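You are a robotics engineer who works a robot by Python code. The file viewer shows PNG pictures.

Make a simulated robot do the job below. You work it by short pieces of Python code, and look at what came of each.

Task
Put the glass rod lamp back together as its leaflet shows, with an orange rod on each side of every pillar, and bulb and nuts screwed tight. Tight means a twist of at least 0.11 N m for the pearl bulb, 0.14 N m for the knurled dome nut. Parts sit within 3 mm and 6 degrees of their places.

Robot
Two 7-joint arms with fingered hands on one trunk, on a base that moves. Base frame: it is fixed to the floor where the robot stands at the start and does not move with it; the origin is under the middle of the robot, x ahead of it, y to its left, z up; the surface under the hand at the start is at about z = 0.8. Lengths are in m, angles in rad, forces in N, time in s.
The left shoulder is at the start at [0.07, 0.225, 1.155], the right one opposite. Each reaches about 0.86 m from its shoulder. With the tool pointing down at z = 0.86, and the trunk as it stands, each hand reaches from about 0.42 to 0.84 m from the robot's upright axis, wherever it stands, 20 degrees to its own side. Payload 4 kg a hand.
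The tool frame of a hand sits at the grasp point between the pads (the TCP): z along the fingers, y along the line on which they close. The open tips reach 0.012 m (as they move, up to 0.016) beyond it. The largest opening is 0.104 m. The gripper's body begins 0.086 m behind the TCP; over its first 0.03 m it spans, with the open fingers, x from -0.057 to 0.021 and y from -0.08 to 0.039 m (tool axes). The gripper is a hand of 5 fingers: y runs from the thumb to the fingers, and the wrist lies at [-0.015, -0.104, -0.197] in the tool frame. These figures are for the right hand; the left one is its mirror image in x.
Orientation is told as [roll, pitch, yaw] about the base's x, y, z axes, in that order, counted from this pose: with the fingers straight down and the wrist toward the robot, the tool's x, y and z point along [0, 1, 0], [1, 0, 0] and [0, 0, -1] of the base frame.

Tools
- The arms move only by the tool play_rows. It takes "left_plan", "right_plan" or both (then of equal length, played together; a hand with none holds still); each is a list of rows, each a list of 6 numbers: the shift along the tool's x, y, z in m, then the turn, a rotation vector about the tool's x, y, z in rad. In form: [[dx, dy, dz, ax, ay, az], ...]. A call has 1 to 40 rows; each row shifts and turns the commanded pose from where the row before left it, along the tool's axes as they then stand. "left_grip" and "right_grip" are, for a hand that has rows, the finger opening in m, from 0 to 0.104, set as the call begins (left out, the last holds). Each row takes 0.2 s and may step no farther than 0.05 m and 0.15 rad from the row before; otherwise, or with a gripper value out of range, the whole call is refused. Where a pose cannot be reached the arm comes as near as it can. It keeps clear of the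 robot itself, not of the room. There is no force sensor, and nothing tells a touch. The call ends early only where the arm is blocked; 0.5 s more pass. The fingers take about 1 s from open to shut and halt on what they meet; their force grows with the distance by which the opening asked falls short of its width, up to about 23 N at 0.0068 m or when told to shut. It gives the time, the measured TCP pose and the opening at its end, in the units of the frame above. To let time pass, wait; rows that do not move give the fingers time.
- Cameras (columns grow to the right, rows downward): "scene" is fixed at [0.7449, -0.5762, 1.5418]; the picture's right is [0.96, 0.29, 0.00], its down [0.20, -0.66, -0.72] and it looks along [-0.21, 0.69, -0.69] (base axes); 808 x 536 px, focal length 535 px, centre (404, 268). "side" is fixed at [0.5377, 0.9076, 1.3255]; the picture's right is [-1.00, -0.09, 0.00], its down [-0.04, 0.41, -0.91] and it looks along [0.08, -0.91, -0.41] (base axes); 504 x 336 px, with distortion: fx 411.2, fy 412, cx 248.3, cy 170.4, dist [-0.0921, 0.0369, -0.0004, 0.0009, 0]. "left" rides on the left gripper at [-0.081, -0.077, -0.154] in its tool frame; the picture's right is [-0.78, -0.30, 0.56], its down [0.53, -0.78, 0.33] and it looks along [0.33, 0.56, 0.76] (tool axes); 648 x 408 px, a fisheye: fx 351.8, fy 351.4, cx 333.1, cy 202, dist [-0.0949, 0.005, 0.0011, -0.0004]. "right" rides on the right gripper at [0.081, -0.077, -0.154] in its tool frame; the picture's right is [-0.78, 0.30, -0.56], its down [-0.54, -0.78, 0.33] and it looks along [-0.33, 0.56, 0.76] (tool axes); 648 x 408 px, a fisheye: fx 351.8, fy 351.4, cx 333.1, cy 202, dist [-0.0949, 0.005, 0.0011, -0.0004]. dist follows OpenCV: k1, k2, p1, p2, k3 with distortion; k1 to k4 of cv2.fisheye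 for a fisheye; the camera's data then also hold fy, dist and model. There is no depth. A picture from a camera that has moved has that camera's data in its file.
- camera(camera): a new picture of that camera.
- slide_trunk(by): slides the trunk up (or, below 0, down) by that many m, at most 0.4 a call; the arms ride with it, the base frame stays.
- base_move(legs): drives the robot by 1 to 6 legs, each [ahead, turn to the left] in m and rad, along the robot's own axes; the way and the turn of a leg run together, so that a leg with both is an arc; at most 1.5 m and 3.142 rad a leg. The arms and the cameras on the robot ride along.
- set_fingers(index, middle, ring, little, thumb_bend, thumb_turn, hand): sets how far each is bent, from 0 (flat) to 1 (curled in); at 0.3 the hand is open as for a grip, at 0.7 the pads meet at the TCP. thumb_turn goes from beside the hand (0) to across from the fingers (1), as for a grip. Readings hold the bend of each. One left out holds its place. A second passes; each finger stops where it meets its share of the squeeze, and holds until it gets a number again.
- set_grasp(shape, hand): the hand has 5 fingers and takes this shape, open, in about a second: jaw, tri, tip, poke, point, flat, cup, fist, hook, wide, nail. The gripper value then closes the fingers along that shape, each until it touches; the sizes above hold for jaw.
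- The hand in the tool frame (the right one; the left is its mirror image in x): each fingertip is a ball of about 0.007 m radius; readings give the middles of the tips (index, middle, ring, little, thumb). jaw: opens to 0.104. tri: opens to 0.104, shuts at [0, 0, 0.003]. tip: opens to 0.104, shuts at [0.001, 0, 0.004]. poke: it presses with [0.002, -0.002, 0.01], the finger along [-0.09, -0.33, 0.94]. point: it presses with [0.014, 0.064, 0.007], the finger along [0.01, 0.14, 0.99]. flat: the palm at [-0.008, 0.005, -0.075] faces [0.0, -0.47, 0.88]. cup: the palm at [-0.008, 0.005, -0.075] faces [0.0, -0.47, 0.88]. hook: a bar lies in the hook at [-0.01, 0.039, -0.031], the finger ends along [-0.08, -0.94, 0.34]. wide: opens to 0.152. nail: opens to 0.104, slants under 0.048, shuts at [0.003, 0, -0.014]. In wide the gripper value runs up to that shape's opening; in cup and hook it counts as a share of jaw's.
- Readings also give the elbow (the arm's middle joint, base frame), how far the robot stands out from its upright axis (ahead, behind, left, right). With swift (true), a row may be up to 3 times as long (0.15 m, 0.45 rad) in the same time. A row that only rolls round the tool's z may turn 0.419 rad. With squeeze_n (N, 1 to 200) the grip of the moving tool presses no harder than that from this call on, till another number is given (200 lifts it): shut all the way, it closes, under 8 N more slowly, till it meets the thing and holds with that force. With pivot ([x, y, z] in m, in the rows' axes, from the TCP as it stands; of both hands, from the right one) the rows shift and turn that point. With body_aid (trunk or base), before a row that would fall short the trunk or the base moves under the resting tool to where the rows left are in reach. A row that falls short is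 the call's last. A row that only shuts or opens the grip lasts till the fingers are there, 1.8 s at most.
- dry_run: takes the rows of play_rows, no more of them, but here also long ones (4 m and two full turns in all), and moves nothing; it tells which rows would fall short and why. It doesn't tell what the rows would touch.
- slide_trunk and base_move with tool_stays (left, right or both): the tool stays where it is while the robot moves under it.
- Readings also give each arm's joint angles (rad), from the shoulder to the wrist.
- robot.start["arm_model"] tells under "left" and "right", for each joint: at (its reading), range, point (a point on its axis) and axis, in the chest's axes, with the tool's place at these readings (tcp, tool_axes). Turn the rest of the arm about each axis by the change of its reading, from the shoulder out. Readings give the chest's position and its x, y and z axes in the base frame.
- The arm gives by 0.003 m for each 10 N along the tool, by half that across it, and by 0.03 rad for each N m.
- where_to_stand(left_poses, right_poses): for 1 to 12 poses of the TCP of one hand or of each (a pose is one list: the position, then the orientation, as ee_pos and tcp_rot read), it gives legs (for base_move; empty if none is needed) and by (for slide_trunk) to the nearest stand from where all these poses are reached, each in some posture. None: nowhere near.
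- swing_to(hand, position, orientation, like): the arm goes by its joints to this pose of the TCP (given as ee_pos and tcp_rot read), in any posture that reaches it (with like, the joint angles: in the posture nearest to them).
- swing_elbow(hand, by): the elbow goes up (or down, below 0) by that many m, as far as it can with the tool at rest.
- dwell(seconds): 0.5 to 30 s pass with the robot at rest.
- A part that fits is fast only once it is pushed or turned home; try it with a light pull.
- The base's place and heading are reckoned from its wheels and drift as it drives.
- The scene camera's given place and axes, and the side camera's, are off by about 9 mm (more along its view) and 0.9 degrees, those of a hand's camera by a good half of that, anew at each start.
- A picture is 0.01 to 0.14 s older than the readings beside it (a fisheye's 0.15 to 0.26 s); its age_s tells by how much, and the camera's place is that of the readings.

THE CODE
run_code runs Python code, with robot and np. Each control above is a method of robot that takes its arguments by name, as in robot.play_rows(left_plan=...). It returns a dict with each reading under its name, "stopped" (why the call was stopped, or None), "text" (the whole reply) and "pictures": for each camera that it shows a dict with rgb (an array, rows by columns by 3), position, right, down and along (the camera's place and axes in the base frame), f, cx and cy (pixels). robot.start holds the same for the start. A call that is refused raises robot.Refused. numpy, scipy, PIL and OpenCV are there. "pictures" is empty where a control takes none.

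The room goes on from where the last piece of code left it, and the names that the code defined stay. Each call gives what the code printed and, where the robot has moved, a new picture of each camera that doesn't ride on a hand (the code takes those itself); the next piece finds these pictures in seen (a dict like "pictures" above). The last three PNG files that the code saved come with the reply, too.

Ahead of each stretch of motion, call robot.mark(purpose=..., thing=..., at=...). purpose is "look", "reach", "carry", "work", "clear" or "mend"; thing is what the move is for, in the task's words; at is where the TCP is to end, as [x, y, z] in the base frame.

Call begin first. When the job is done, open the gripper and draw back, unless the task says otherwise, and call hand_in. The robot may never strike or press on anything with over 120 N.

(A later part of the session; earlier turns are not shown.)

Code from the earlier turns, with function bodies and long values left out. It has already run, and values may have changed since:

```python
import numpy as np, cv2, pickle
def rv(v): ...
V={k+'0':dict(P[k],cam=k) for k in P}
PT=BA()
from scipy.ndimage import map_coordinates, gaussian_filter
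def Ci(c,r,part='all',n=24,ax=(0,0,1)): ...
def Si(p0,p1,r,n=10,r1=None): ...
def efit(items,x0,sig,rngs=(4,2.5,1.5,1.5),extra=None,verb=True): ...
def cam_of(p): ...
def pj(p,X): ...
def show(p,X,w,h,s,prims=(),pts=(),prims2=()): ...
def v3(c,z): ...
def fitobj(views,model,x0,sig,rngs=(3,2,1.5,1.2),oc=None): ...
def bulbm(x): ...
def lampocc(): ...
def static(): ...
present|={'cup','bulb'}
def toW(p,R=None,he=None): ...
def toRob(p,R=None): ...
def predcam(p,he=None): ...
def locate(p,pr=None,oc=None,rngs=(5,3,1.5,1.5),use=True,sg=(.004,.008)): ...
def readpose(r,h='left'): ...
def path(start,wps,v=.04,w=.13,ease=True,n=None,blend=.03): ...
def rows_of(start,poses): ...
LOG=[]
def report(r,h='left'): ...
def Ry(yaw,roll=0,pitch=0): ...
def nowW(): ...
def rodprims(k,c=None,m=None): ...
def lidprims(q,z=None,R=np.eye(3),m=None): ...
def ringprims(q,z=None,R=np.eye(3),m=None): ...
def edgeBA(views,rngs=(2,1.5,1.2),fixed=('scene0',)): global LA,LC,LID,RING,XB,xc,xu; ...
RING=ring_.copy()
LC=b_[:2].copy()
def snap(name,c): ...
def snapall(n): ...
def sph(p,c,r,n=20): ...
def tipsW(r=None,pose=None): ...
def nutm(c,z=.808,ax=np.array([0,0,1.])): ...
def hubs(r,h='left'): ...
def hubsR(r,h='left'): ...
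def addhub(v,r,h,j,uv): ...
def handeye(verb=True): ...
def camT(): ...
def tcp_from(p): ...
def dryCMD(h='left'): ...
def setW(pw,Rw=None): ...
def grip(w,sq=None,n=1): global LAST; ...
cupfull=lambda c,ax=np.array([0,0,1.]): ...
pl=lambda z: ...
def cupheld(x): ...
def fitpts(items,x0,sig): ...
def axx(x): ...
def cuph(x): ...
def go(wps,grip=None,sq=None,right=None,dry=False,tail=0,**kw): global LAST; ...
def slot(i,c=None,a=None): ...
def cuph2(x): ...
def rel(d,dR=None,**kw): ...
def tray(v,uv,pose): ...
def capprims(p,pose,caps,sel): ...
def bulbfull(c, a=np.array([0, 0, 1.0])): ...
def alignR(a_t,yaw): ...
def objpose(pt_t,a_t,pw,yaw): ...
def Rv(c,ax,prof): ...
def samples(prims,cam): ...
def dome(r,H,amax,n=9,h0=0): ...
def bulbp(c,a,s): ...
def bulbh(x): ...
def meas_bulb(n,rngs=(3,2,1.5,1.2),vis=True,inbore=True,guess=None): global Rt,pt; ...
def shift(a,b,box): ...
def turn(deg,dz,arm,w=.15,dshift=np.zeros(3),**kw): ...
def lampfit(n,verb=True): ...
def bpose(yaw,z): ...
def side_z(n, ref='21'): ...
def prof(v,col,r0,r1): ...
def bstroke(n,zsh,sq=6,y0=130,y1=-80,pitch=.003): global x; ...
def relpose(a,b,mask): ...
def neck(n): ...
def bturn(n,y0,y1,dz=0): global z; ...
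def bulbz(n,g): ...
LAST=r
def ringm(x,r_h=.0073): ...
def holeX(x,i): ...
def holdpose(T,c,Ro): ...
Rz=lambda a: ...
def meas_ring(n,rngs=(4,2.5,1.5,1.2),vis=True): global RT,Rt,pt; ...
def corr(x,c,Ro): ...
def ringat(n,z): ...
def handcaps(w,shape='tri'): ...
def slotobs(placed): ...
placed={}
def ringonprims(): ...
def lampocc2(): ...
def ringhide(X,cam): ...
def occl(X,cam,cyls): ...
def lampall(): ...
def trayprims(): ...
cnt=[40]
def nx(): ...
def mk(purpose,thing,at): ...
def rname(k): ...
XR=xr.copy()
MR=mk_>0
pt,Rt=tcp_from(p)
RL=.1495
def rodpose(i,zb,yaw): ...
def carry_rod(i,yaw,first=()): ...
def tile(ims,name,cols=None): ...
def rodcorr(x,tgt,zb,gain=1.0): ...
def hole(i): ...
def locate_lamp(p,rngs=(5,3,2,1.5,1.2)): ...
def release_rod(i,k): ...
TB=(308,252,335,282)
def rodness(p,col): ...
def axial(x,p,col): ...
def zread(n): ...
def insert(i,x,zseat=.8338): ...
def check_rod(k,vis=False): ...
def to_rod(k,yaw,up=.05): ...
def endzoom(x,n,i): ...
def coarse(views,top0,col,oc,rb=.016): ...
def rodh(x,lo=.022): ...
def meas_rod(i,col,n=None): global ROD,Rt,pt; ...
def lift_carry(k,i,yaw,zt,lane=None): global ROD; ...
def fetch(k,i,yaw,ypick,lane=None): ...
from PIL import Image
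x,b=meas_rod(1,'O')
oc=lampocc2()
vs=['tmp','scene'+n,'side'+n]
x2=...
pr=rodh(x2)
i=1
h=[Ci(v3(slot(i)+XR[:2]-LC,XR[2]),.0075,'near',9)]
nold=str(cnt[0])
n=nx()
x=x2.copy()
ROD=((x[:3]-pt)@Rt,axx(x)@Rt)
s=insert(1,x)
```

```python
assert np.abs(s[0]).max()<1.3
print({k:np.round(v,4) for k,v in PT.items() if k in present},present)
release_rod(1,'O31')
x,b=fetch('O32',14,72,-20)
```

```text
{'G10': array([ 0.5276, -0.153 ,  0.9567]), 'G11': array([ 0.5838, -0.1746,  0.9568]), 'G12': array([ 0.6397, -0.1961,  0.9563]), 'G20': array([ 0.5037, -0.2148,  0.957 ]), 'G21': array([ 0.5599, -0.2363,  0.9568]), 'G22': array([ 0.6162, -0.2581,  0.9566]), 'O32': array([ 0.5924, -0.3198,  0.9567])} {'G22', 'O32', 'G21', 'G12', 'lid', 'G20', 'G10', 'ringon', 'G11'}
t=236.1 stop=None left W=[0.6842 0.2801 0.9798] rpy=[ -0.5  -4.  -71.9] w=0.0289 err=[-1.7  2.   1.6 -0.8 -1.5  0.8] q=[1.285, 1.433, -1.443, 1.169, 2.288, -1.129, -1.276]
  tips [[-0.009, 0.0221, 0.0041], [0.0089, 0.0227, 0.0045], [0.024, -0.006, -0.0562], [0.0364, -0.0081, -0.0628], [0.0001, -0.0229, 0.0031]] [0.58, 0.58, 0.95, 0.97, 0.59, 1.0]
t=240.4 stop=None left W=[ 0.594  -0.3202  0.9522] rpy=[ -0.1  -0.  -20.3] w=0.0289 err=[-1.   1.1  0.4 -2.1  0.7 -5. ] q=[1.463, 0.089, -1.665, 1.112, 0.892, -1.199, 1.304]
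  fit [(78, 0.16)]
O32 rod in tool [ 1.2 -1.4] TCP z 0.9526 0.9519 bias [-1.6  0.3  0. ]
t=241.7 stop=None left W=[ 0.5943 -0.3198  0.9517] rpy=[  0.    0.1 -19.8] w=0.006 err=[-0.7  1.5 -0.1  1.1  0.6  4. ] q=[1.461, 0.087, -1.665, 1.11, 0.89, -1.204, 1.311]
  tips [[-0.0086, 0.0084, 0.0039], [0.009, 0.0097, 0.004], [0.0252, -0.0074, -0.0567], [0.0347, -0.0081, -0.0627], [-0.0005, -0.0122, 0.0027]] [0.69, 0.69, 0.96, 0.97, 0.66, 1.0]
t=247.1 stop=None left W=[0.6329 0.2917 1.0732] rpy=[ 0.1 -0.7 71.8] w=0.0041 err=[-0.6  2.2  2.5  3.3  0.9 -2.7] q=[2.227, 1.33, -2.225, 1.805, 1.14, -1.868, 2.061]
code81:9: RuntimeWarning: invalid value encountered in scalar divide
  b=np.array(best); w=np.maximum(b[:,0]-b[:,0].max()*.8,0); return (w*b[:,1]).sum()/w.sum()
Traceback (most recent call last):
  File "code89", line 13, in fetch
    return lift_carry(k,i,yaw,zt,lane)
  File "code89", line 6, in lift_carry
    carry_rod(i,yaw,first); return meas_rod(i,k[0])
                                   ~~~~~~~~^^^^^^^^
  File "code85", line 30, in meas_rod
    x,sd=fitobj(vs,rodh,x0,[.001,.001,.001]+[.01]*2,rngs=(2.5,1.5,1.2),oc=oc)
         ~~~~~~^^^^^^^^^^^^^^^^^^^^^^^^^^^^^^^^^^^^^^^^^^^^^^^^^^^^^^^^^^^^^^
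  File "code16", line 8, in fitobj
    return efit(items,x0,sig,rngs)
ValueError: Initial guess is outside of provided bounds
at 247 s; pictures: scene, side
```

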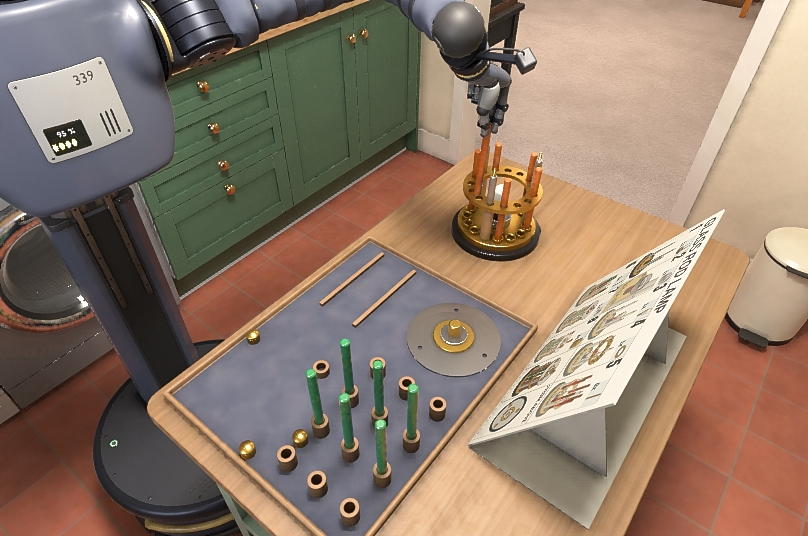

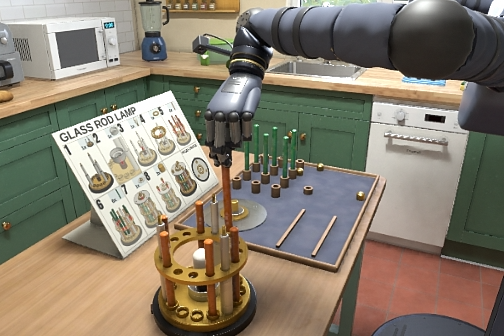

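```python
n=str(cnt[0]); i=14
t0=pt+Rt@[0,.001,ROD[0][2]]; oc=lampocc2(); vs=['tmp','scene'+n,'side'+n]
x0=coarse(vs,t0,'O',oc); print(x0,ROD,pt,nowW()[0],zread(n))
pr=rodh(x0); h=[Ci(v3(slot(i)+XR[:2]-LC,XR[2]),.0075,'near',9)]; b=x0[:3]-RL*axx(x0)
tile([show(V['tmp'],(375,275),140,80,5,pr,prims2=h),show(V['scene'+n],b+[0,0,.04],46,66,8,pr,prims2=h),show(V['side'+n],b+[0,0,.04],46,66,8,pr,prims2=h)],'h.png')
Image.fromarray(V['left'+n]['rgb']).resize((1296,816),Image.LANCZOS).save('l.png')
```

```text
[ 0.6327  0.2919  1.0855  0.0334 -0.    ] (array([ 0.    ,  0.001 , -0.0073]), array([ 0.  ,  0.01, -1.  ])) [0.6324 0.291  1.0781] [0.6335 0.2895 1.0707] 1.0734541903014874
at 247 s; pictures: h.png, l.png
```

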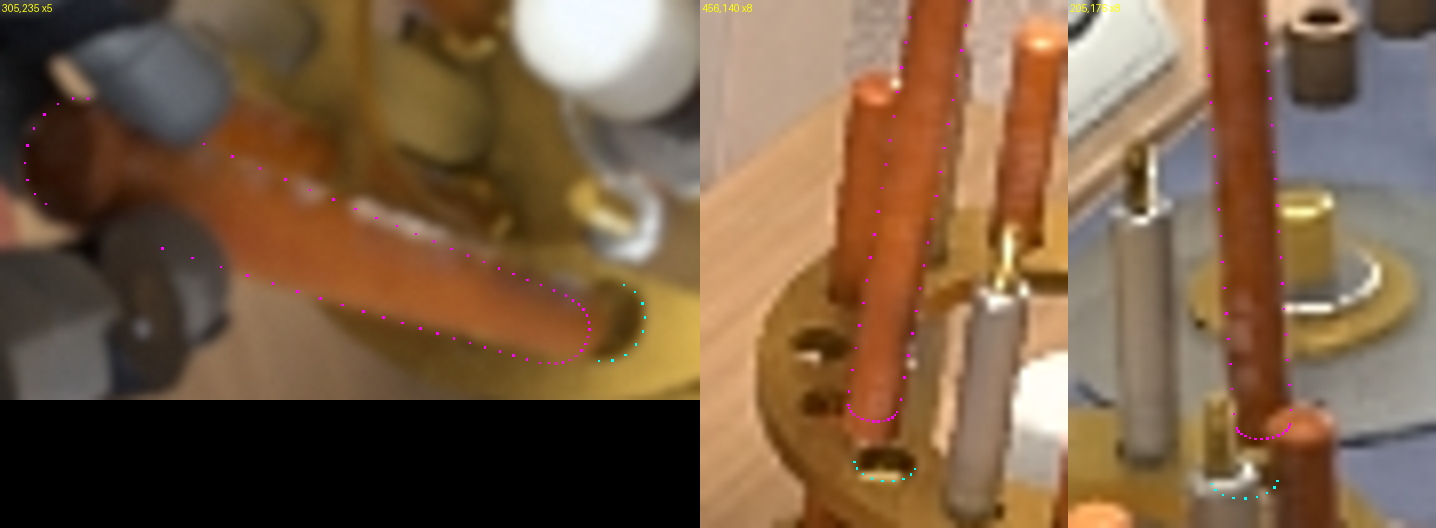

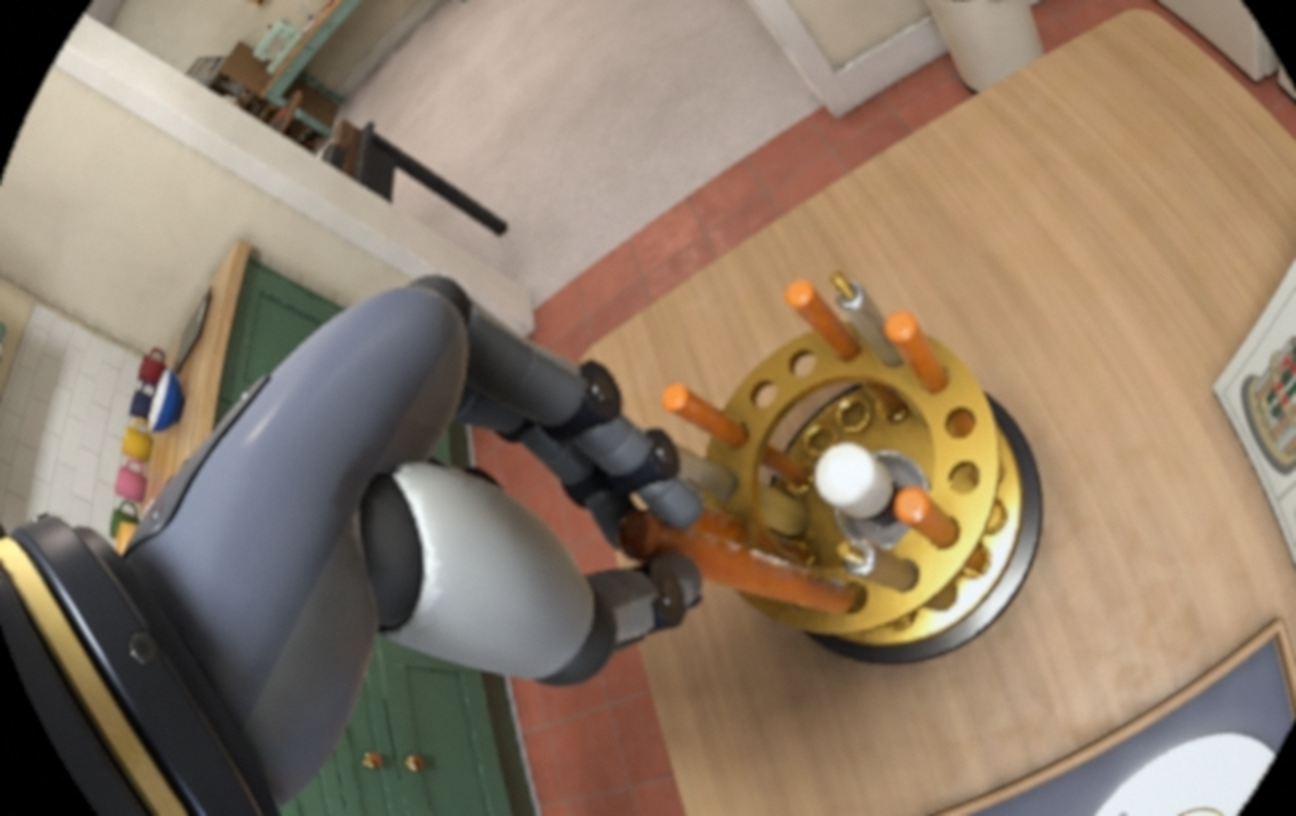

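```python
def locate_lamp(p,rngs=(5,3,2,1.5,1.2),zt=None):
    c0,Rc=predcam(p); oc=lampocc2(); c=XR[:3]; R=rv(XR[3:]); ax=R[:,2]; a0=RING[2]
    if zt is not None:
        p['W']=(c0,Rc); c0=c0+[0,0,zt-tcp_from(p)[0][2]]
    H=[c+R@[.064*np.cos(a0+k*2*np.pi/15),.064*np.sin(a0+k*2*np.pi/15),0] for k in range(15)]
    used=[slot(i) for i in list(placed)+[0,5,10]]; H=[h for h in H if min(np.linalg.norm(h[:2]-u) for u in used)>.005]
    def fn(x):
        pr=[Ci(c,.0803+x[6],'far',24,ax),Ci(c,.0803+x[7],'near',24,ax),Ci(c,.0482+x[8],'all',32,ax)]+[Ci(h,.0075+x[9],'all',12,ax) for h in H]
        for i in (0,5,10): pr+=[Si(v3(slot(i),.926),v3(slot(i),.979),.0067+x[10],8),Si(v3(slot(i),.987),v3(slot(i),.998),.0025,3)]
        pr+=[Ci(v3(LC,.803),.0944+x[11],'near',24),Ci(v3(LC,.8182),.082+x[12],'near',16)]
        return c0+x[:3],rv(x[3:6])@Rc,pr
    x,sd=efit([(p,fn,oc)],np.zeros(13),[.0008,.0008,.0008 if zt is None else .00008]+[.0008]*3+[.0004]*5+[.0015]*2,rngs,verb=False); p['W']=fn(x)[:2]; p['cov']=LASTCOV[:6,:6].copy(); p['lpr']=fn(x)[2]; return x
def axial(x,p,col):
    im=rodness(p,col); a=axx(x); c,R=cam_of(p); best=[]
    for dz in np.arange(-.005,.0051,.0005):
        s=0
        for r_,wt in((.0048,1),(.0076,-1)):
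            uv=pj(p,samples([Ci(x[:3]+(dz-.0006)*a,r_,'far',9,a)],c)[0][2:-2])-.5; s+=wt*map_coordinates(im,[uv[:,1],uv[:,0]],order=1).mean()
        best.append((s,dz))
    b=np.array(best)
    if b[:,0].max()<.25: print('  axial weak',b[:,0].max()); return 0.
    w=np.maximum(b[:,0]-b[:,0].max()*.8,0); return (w*b[:,1]).sum()/w.sum()
def meas_rod(i,col,n=None,ax=True):
    global pt,Rt,ROD
    if n is None: n=nx(); snapall(n)
    p=V['left'+n]; p['mask']=MR
    dx=locate_lamp(p,zt=zread(n)+.001); pt,Rt=tcp_from(p); V['tmp']=dict(p,mask=None); oc=lampocc2(); vs=['tmp','scene'+n,'side'+n]
    t0=pt+Rt@[0,.001,ROD[0][2]]
    x0=coarse(vs,t0,col,oc)
    if ax: t0[2]+=axial(x0,V['tmp'],col); x0=coarse(vs,t0,col,oc)
    x,sd=fitobj(vs,rodh,x0,[.001,.001,.001]+[.01]*2,rngs=(2.5,1.5,1.2),oc=oc)
    ROD=((x[:3]-pt)@Rt,axx(x)@Rt); b=x[:3]-RL*axx(x)
    print('cam corr',np.round(1000*dx[:6],1),'top-slot',np.round(1000*(x[:2]-slot(i)),1),'bottom-slot',np.round(1000*(b[:2]-slot(i)),1),'zb',round(b[2],4),'in tool',np.round(1000*ROD[0],1),np.round(np.degrees(ROD[1][:2]),2),'bias',np.round(1000*(pt-nowW()[0]),1))
    pr=rodh(x); h=[Ci(v3(slot(i)+XR[:2]-LC,XR[2]),.0075,'near',9)]
    tile([show(V['tmp'],(375,275),140,80,6,pr,prims2=h),show(V['scene'+n],b+[0,0,.01],26,33,14,pr,prims2=h),show(V['side'+n],b+[0,0,.01],26,33,14,pr,prims2=h)],'h.png')
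    return x,b
x,b=meas_rod(14,'O',n=str(cnt[0]))
show(V['tmp'],v3(LC,.9),220,200,5,V['tmp']['lpr']).save('l.png')
```

```text
axial weak 0.0
  fit [(27, 0.24), (55, 0.36), (53, 0.27)]
cam corr [-1.4  0.4  0.   1.   0.5  0.3] top-slot [0.1 3.3] bottom-slot [-3.8  2.4] zb 0.9309 in tool [ 1.5  2.1 -5.7] [-1.22  1.51] bias [-0.8  2.8  4. ]
at 247 s; pictures: h.png, l.png
```

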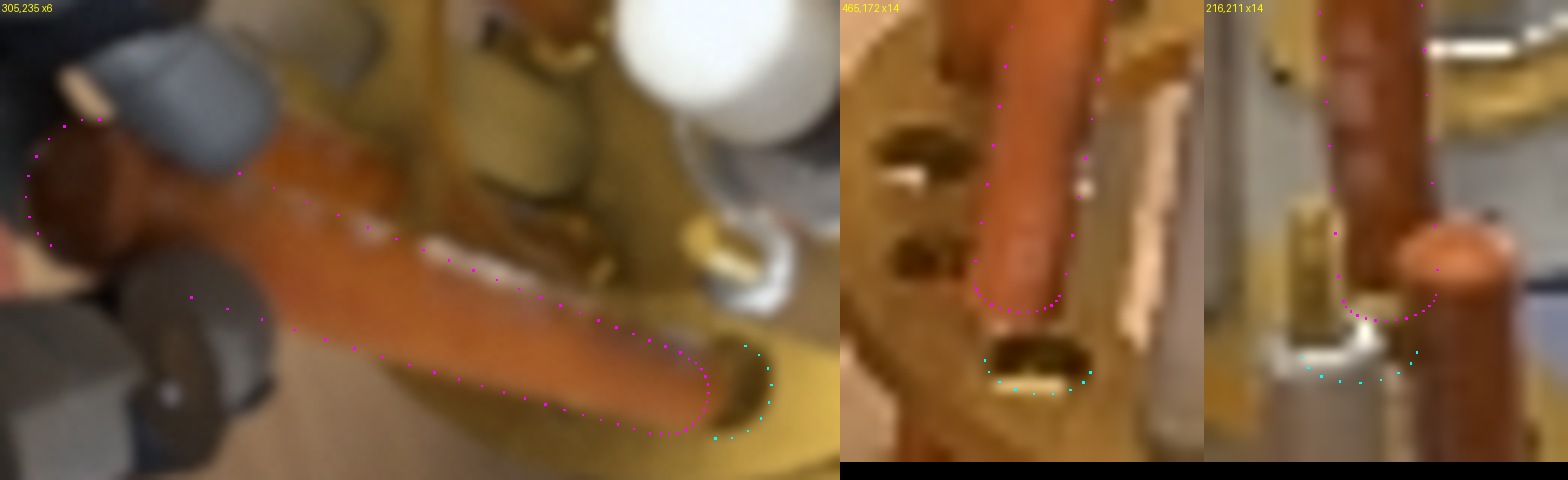

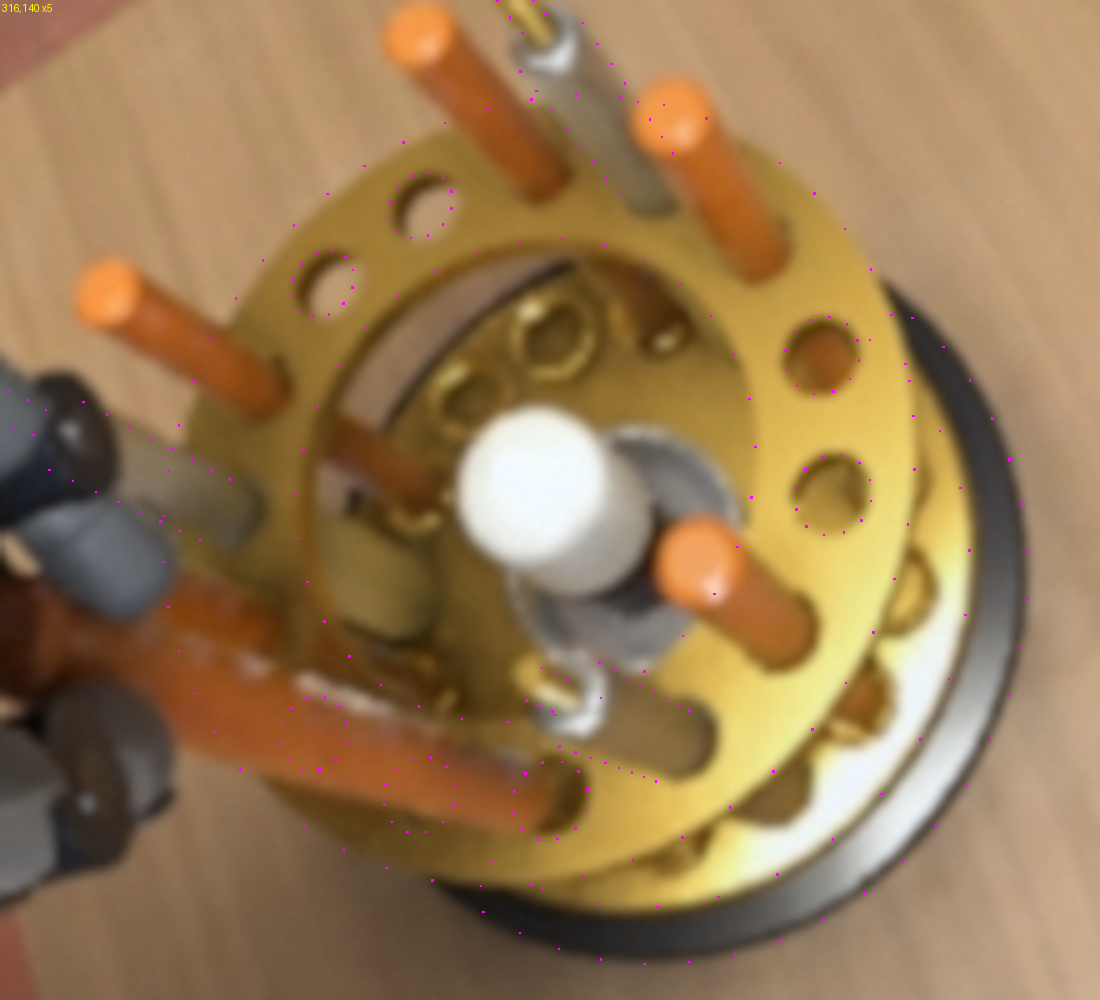

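```python
n0=str(cnt[0]); dz=(pt[2]-zread(n0))*.7
go([(*rodcorr(x,hole(14)+[0,.0005],.9265+dz),.004)],tail=1)
x,b=meas_rod(14,'O',ax=False); endzoom(x,str(cnt[0]),14)
```

```text
t=247.7 stop=None left W=[0.6316 0.2876 1.07  ] rpy=[-1.4 -1.3 72. ] w=0.0048 err=[-2.4  1.   2.9 -1.8 -0.4 -0.2] q=[2.217, 1.337, -2.225, 1.827, 1.121, -1.854, 2.096]
  fit [(38, 0.36), (64, 0.44), (44, 0.43)]
cam corr [-2.1  0.9  0.   0.4  1.1  0.5] top-slot [ 1.7 -4.4] bottom-slot [ 5.5 -4.7] zb 0.928 in tool [-3.1 -0.1 -7.2] [-0.01  0.89] bias [-3.3  1.4  3.1]
at 248 s; pictures: scene, side, h.png, e.png
```

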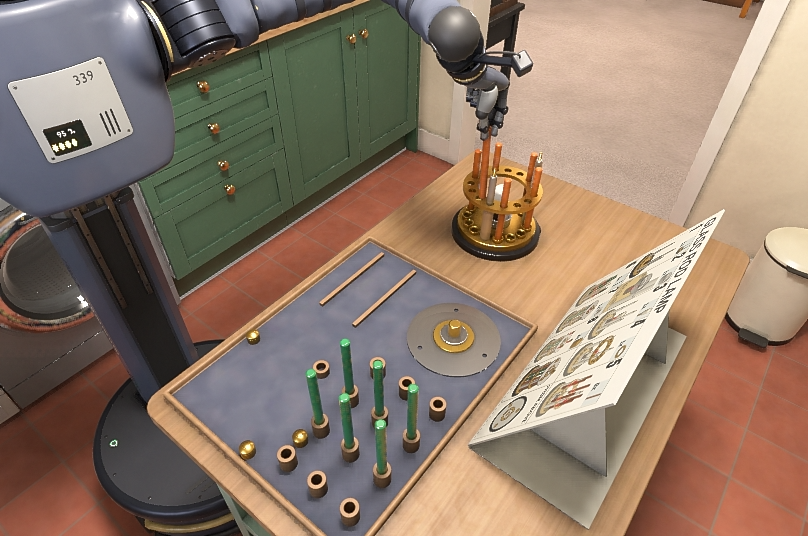

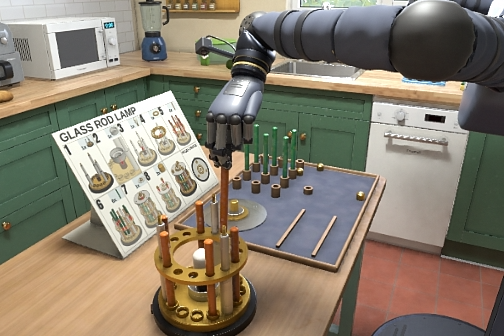

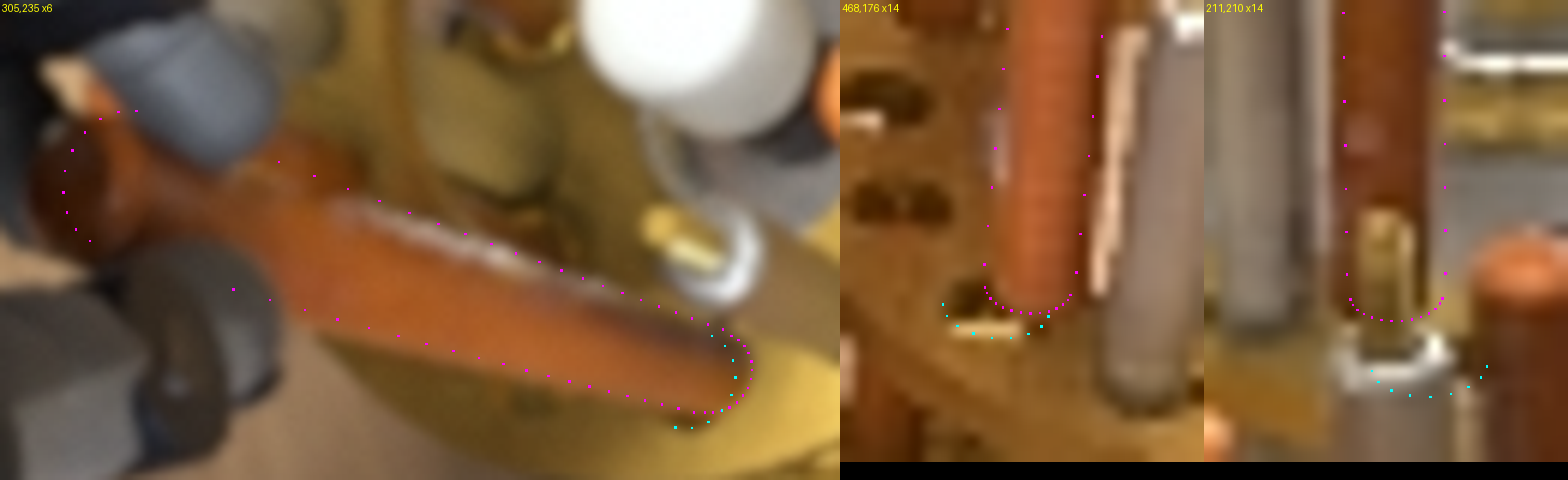

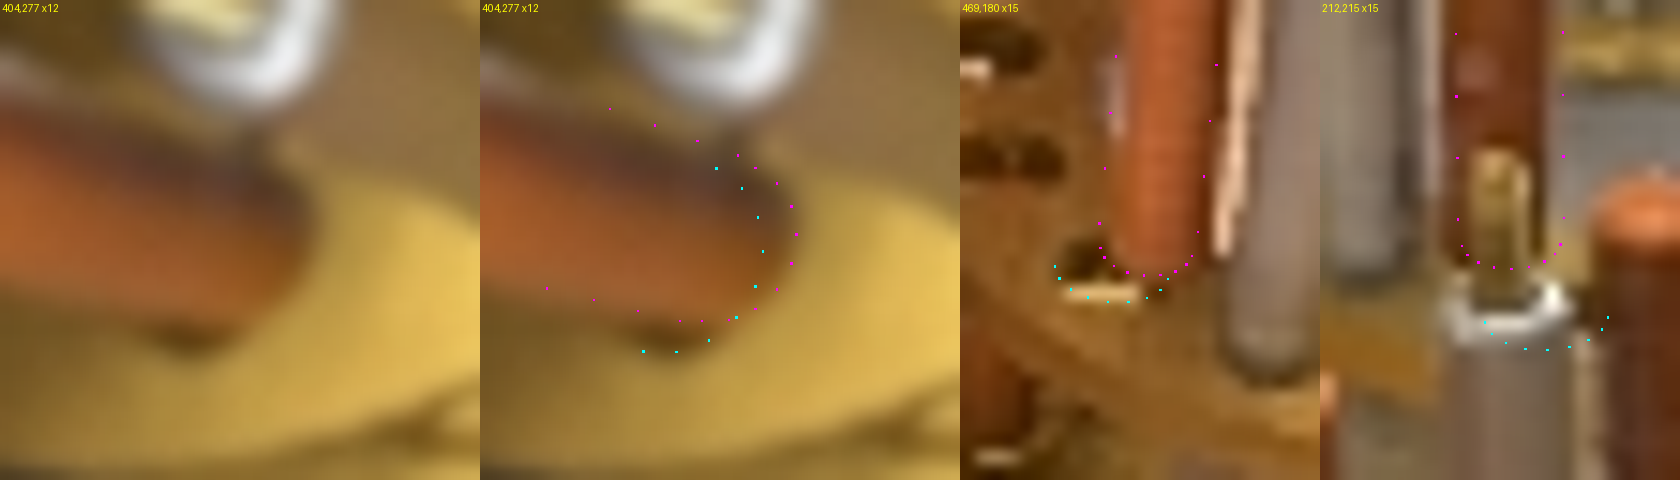

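```python
n1=str(cnt[0]); n0=str(cnt[0]-1); n=nx(); snapall(n); n2=nx(); snapall(n2)
tile([show(V['left'+k],(375,275),140,80,6) for k in (n0,n1,n,n2)],'l.png',2)
tile([show(V['scene'+k],(484,160),36,70,9) for k in (n0,n1,n,n2)],'s.png',4)
print([V['left'+k].get('age_s') for k in (n0,n1,n,n2)], LAST['left_fingertips'])
```

```text
[0.249, 0.247, 0.247, 0.247] [[-0.0088, 0.0081, 0.0041], [0.009, 0.0097, 0.004], [0.0257, -0.0042, -0.0656], [0.037, -0.0056, -0.0711], [-0.0004, -0.0123, 0.0031]]
at 248 s; pictures: l.png, s.png
```

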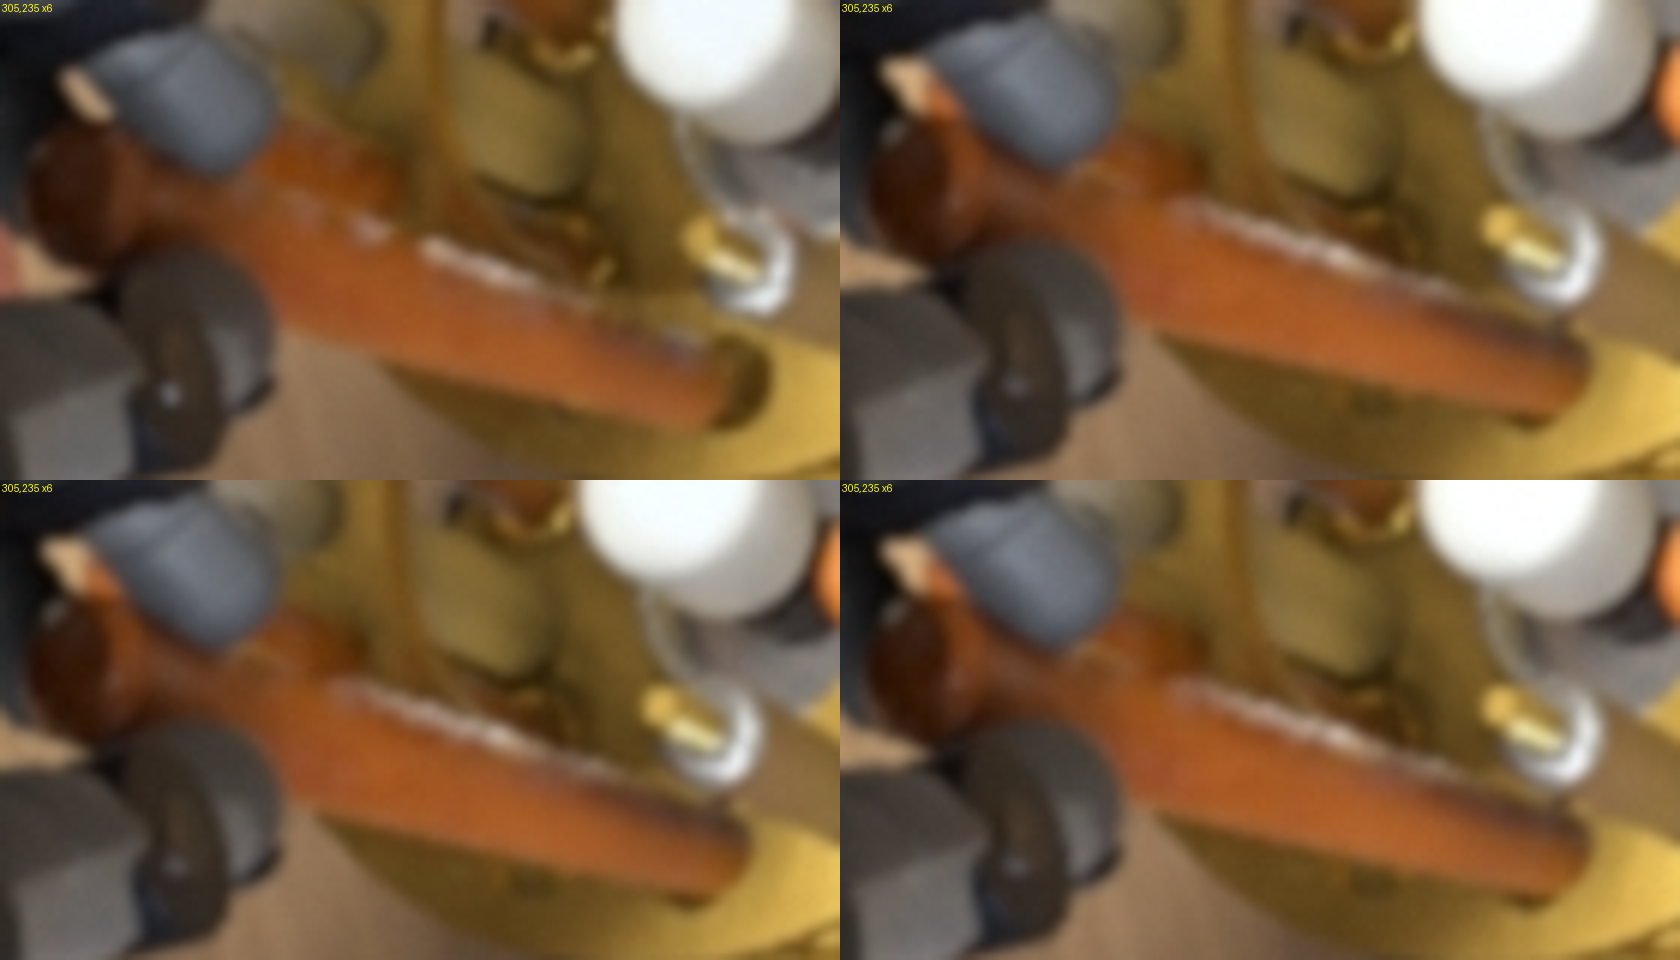

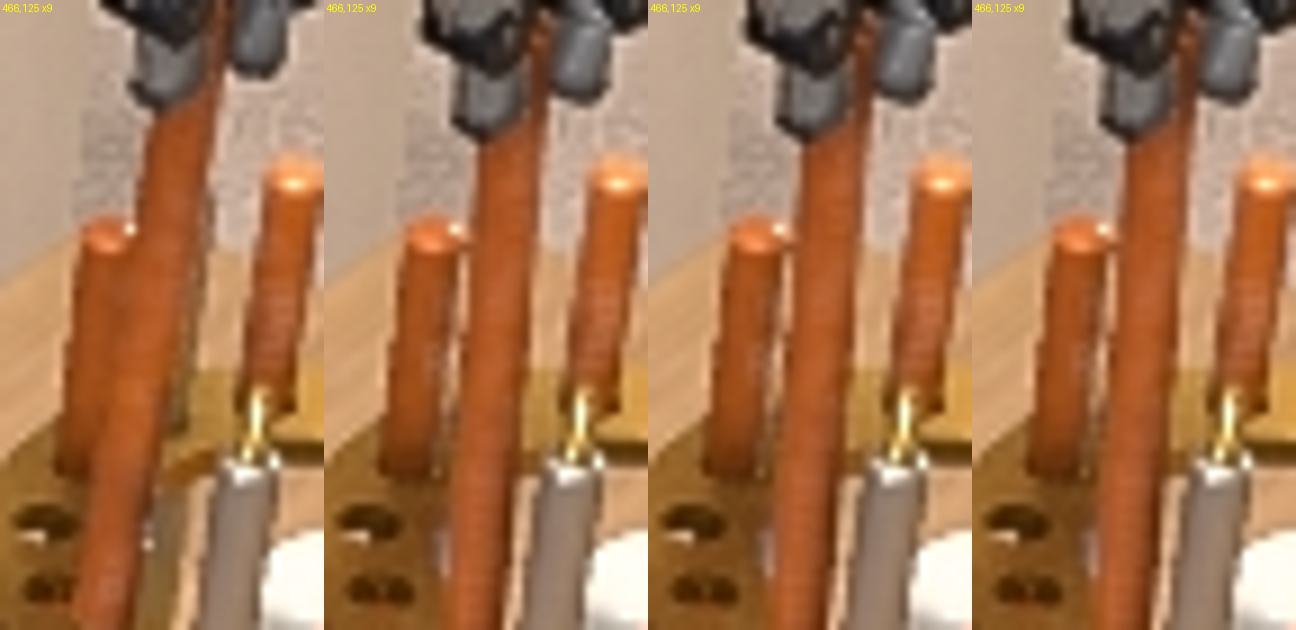

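```python
n=str(cnt[0]); i=14
p=V['left'+n]; p['mask']=MR
dx=locate_lamp(p,zt=zread(n)+.001); pt,Rt=tcp_from(p); V['tmp']=dict(p,mask=None); oc=lampocc2(); vs=['tmp','scene'+n,'side'+n]
t0=pt+Rt@[.001,.002,-.006]
for bb in ([.0055,-.0047],[.006,-.003]):
    b0=v3(slot(i)+bb,t0[2]-RL); a=(t0-b0); x0=np.r_[t0,a[0]/a[2],a[1]/a[2]]
    x,sd=fitobj(vs,rodh,x0,[.0005,.0005,.0005]+[.01]*2,rngs=(2,1.5,1.2),oc=oc); b=x[:3]-RL*axx(x)
    ROD=((x[:3]-pt)@Rt,axx(x)@Rt)
    print('cam corr',np.round(1000*dx[:6],1),'top-slot',np.round(1000*(x[:2]-slot(i)),1),'bottom-slot',np.round(1000*(b[:2]-slot(i)),1),'zb',round(b[2],4),'in tool',np.round(1000*ROD[0],1),np.round(np.degrees(ROD[1][:2]),2),'bias',np.round(1000*(pt-nowW()[0]),1))
pr=rodh(x); h=[Ci(v3(slot(i)+XR[:2]-LC,XR[2]),.0075,'near',9)]
tile([show(V['tmp'],(375,275),140,80,6,pr,prims2=h),show(V['scene'+n],b+[0,0,.06],36,80,7,pr,prims2=h),show(V['side'+n],b+[0,0,.06],36,100,6,pr,prims2=h)],'h.png')
print(1000*(hole(14)-slot(14)))
```

```text
fit [(25, 0.55), (62, 0.32), (55, 0.21)]
cam corr [-2.1  0.9  0.   0.4  1.   0.3] top-slot [-1.1 -0.8] bottom-slot [ 7.7 -4.3] zb 0.9278 in tool [ 0.7  2.5 -6.7] [2.19 1.47] bias [-3.2  1.4  3.1]
  fit [(27, 0.46), (61, 0.3), (54, 0.19)]
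cam corr [-2.1  0.9  0.   0.4  1.   0.3] top-slot [-1.3 -1. ] bottom-slot [ 7.9 -4. ] zb 0.9277 in tool [ 0.8  2.2 -6.6] [2.29 1.26] bias [-3.2  1.4  3.1]
[ 0.4622 -0.0731]
at 248 s; pictures: h.png
```

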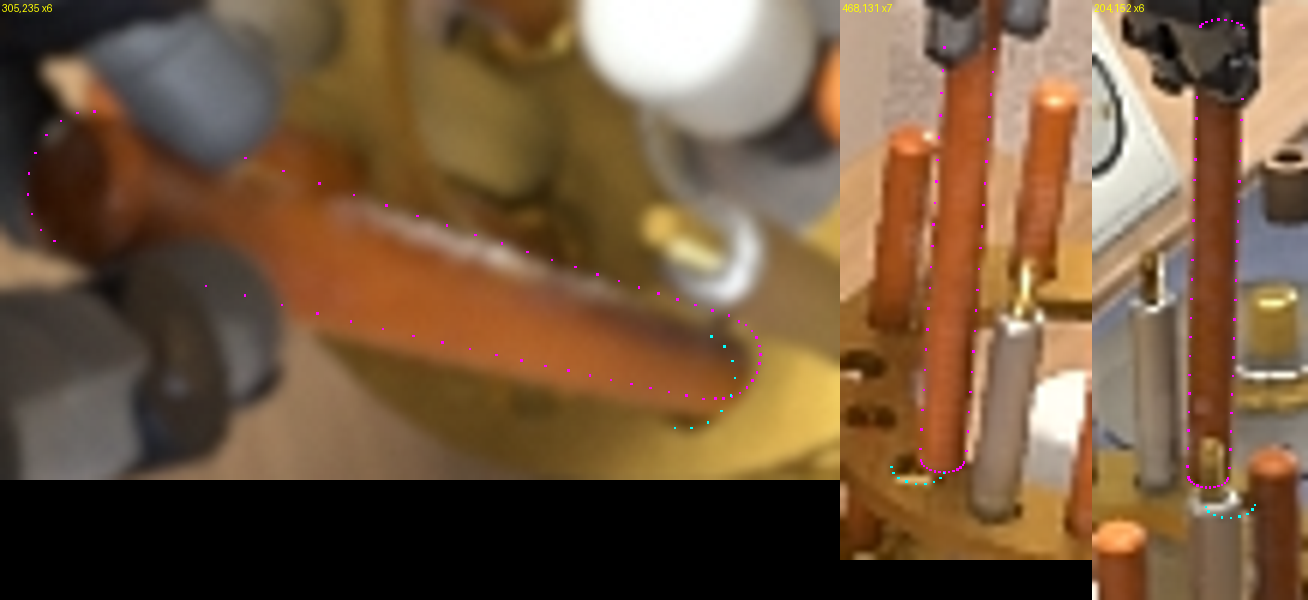

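```python
t0=v3(slot(i)+[-.0016,-.0028],x[2])
for bb in ([.0075,-.0062],[.0072,-.007]):
    b0=v3(slot(i)+bb,t0[2]-RL); a=(t0-b0); x0=np.r_[t0,a[0]/a[2],a[1]/a[2]]
    x,sd=fitobj(vs,rodh,x0,[.0007,.0007,.0007]+[.01]*2,rngs=(2,1.5,1.2),oc=oc); b=x[:3]-RL*axx(x)
    ROD=((x[:3]-pt)@Rt,axx(x)@Rt)
    print('top-slot',np.round(1000*(x[:2]-slot(i)),1),'bottom-slot',np.round(1000*(b[:2]-slot(i)),1),'zb',round(b[2],4),'in tool',np.round(1000*ROD[0],1),np.round(np.degrees(ROD[1][:2]),2),'bias',np.round(1000*(pt-nowW()[0]),1))
pr=rodh(x); h=[Ci(v3(slot(i)+XR[:2]-LC,XR[2]),.0075,'near',9)]
tile([show(V['tmp'],(375,275),140,80,6,pr,prims2=h),show(V['scene'+n],b+[0,0,.06],36,80,7,pr,prims2=h),show(V['side'+n],b+[0,0,.06],36,100,6,pr,prims2=h)],'h.png')
```

```text
fit [(22, 0.36), (62, 0.27), (54, 0.21)]
top-slot [-0.6 -2. ] bottom-slot [ 8.2 -6. ] zb 0.9271 in tool [-0.2  1.4 -6. ] [2.25 1.65] bias [-3.2  1.4  3.1]
  fit [(33, 0.44), (60, 0.27), (50, 0.21)]
top-slot [-0.5 -3.1] bottom-slot [ 8.6 -9.6] zb 0.9287 in tool [-0.6  0.5 -7.5] [2.63 2.54] bias [-3.2  1.4  3.1]
at 248 s; pictures: h.png
```

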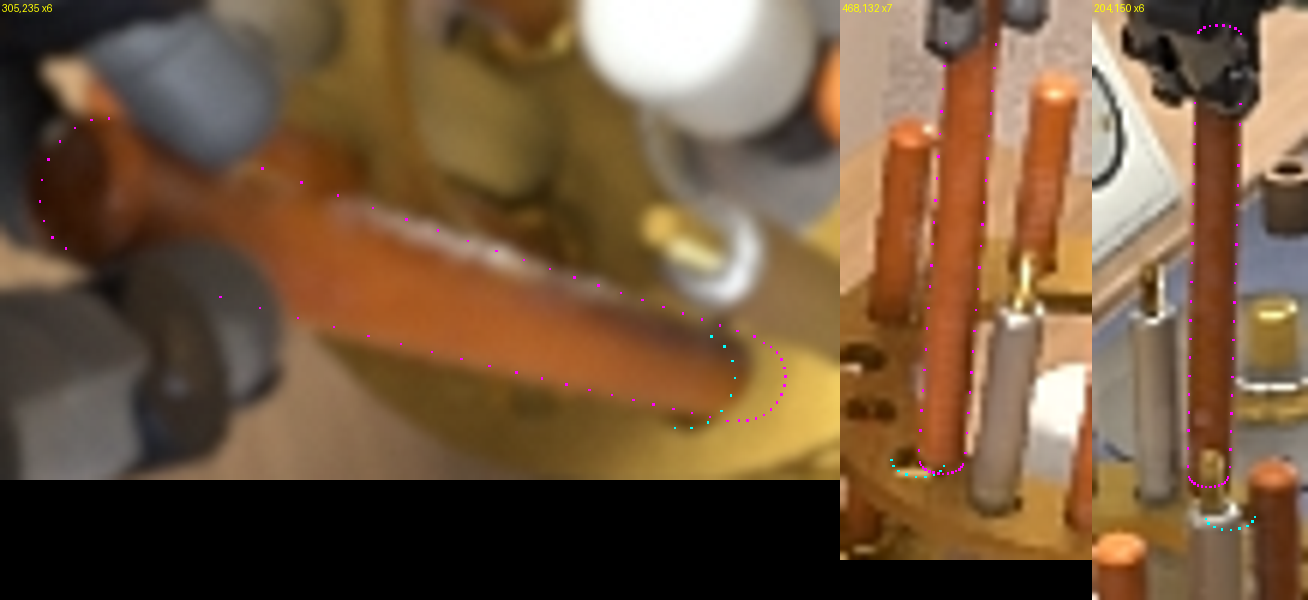

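```python
nA=str(cnt[0]); r=robot.dwell(seconds=1.0); LAST=r; report(r)
n=nx(); snapall(n)
tile([show(V['left'+k],(375,275),140,80,6) for k in (nA,n)],'l.png',2)
tile([show(V['scene'+k],(484,165),36,70,9) for k in (nA,n)]+[show(V['side'+k],(224,200),36,70,9) for k in (nA,n)],'s.png',4)
```

```text
t=248.7 stop=None left W=[0.6316 0.2877 1.0701] rpy=[-1.4 -1.3 72. ] w=0.0044 err=[-2.4  1.1  3.  -1.8 -0.4 -0.2] q=[2.217, 1.337, -2.225, 1.827, 1.121, -1.854, 2.094]
at 249 s; pictures: scene, side, l.png, s.png
```

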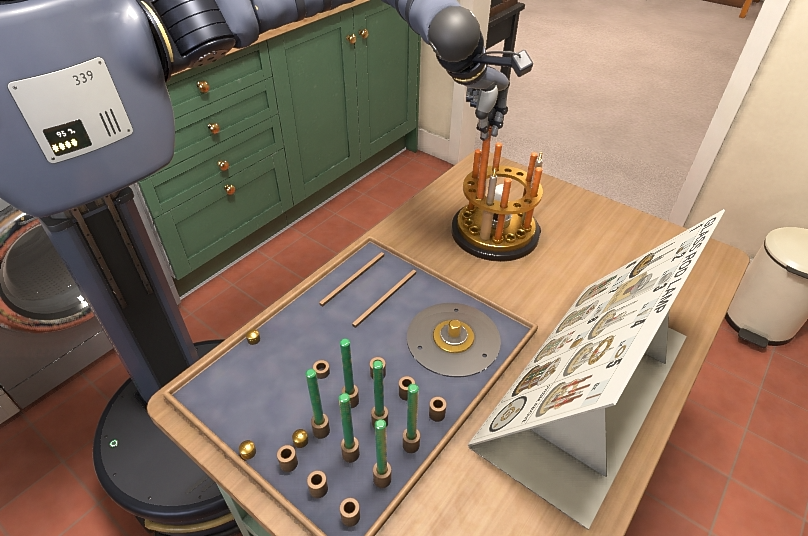

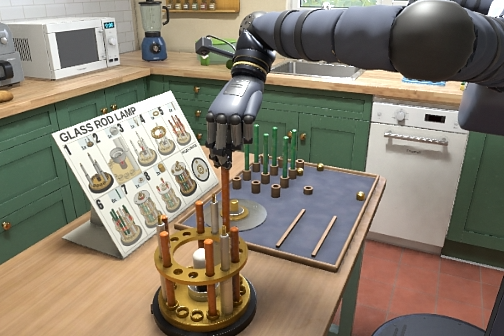

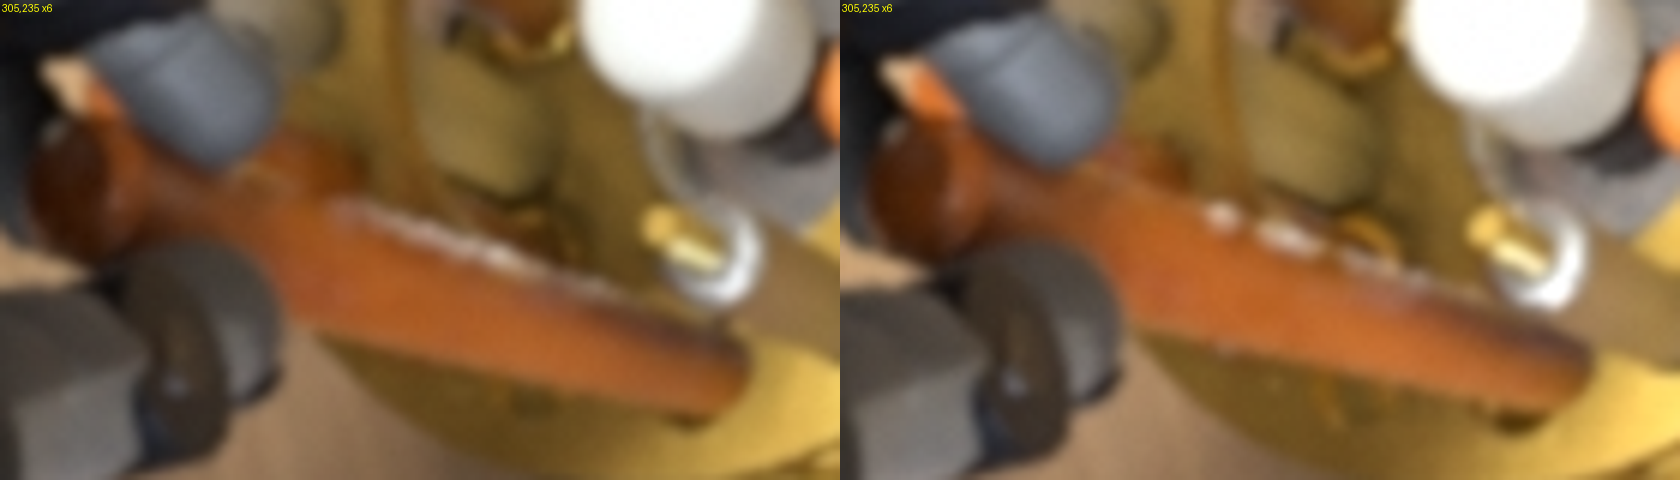

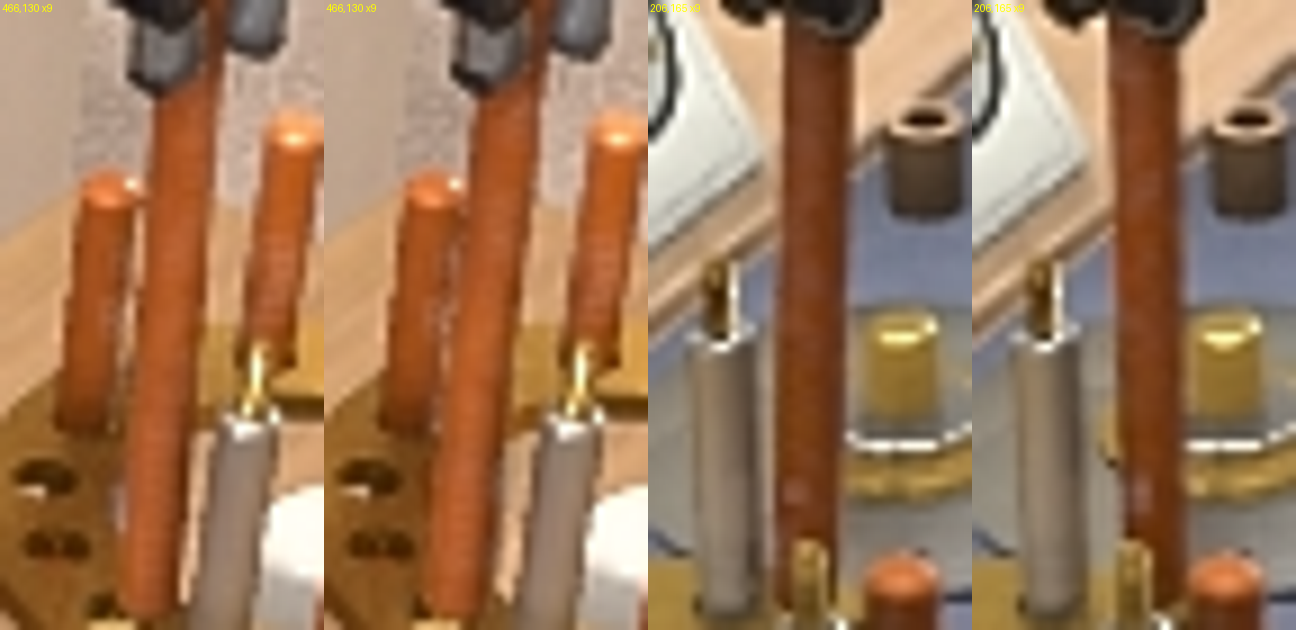

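```python
def rodx(n,z=.945):
    # lateral rod position (mm) at height z from the scene and side pictures
    out=[]
    for c in ('scene','side'):
        p=V[c+n]; im=rodness(p,'O'); cc,R=cam_of(p); P=v3(slot(14),z if c=='scene' else .975); d=P-cc; d[2]=0; d/=np.linalg.norm(d); w=np.array([abs(d[1]),-d[0]*np.sign(d[1]),0])
        o=np.arange(-.012,.0161,.0005); X=P+o[:,None]*w; uv=pj(p,X)-.5; v=map_coordinates(im,[uv[:,1],uv[:,0]],order=1); out.append(1000*(v*o).sum()/v.sum())
    return np.round(out,1)
print([ (k,rodx(k)) for k in (nA,n)])
for dt in (2.5,.5,.5):
    r=robot.dwell(seconds=dt); LAST=r; n=nx(); snapall(n); print(r['clock'],rodx(n),shift(V['left'+nA],V['left'+n],(385,275,432,310)))
```

```text
[('69', array([4.4, 4.9])), ('70', array([0.6, 1.1]))]
251.2 [-1.1  1.2] (array([-2.8 ,  2.59]), 0.873)
251.7 [-0.4  1.2] (array([-2.82,  2.07]), 0.918)
252.2 [-0.3  1.1] (array([-2.9 ,  2.08]), 0.916)
at 252 s; pictures: scene, side
```

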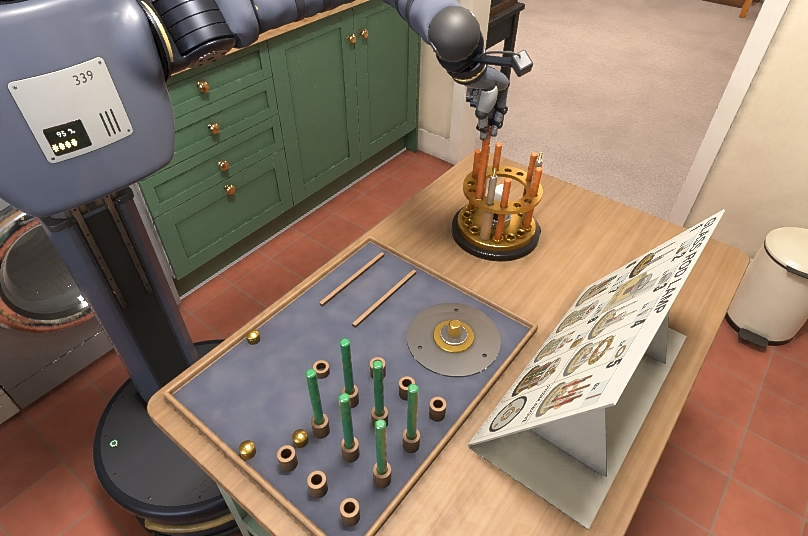

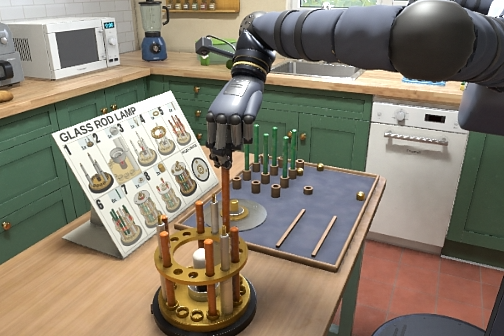

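```python
ROD=(np.array([.001,.002,-.006]),ROD[1]); x,b=meas_rod(14,'O',n=str(cnt[0]),ax=False); endzoom(x,str(cnt[0]),14)
```

```text
fit [(45, 0.19), (61, 0.32), (49, 0.21)]
cam corr [-0.4  0.5 -0.  -0.4 -0.   0.1] top-slot [-0.1 -3.4] bottom-slot [ 2.8 -6.5] zb 0.9272 in tool [ 0.8  0.2 -6.3] [-0.1   1.98] bias [-1.4  0.9  3.2]
at 252 s; pictures: h.png, e.png
```

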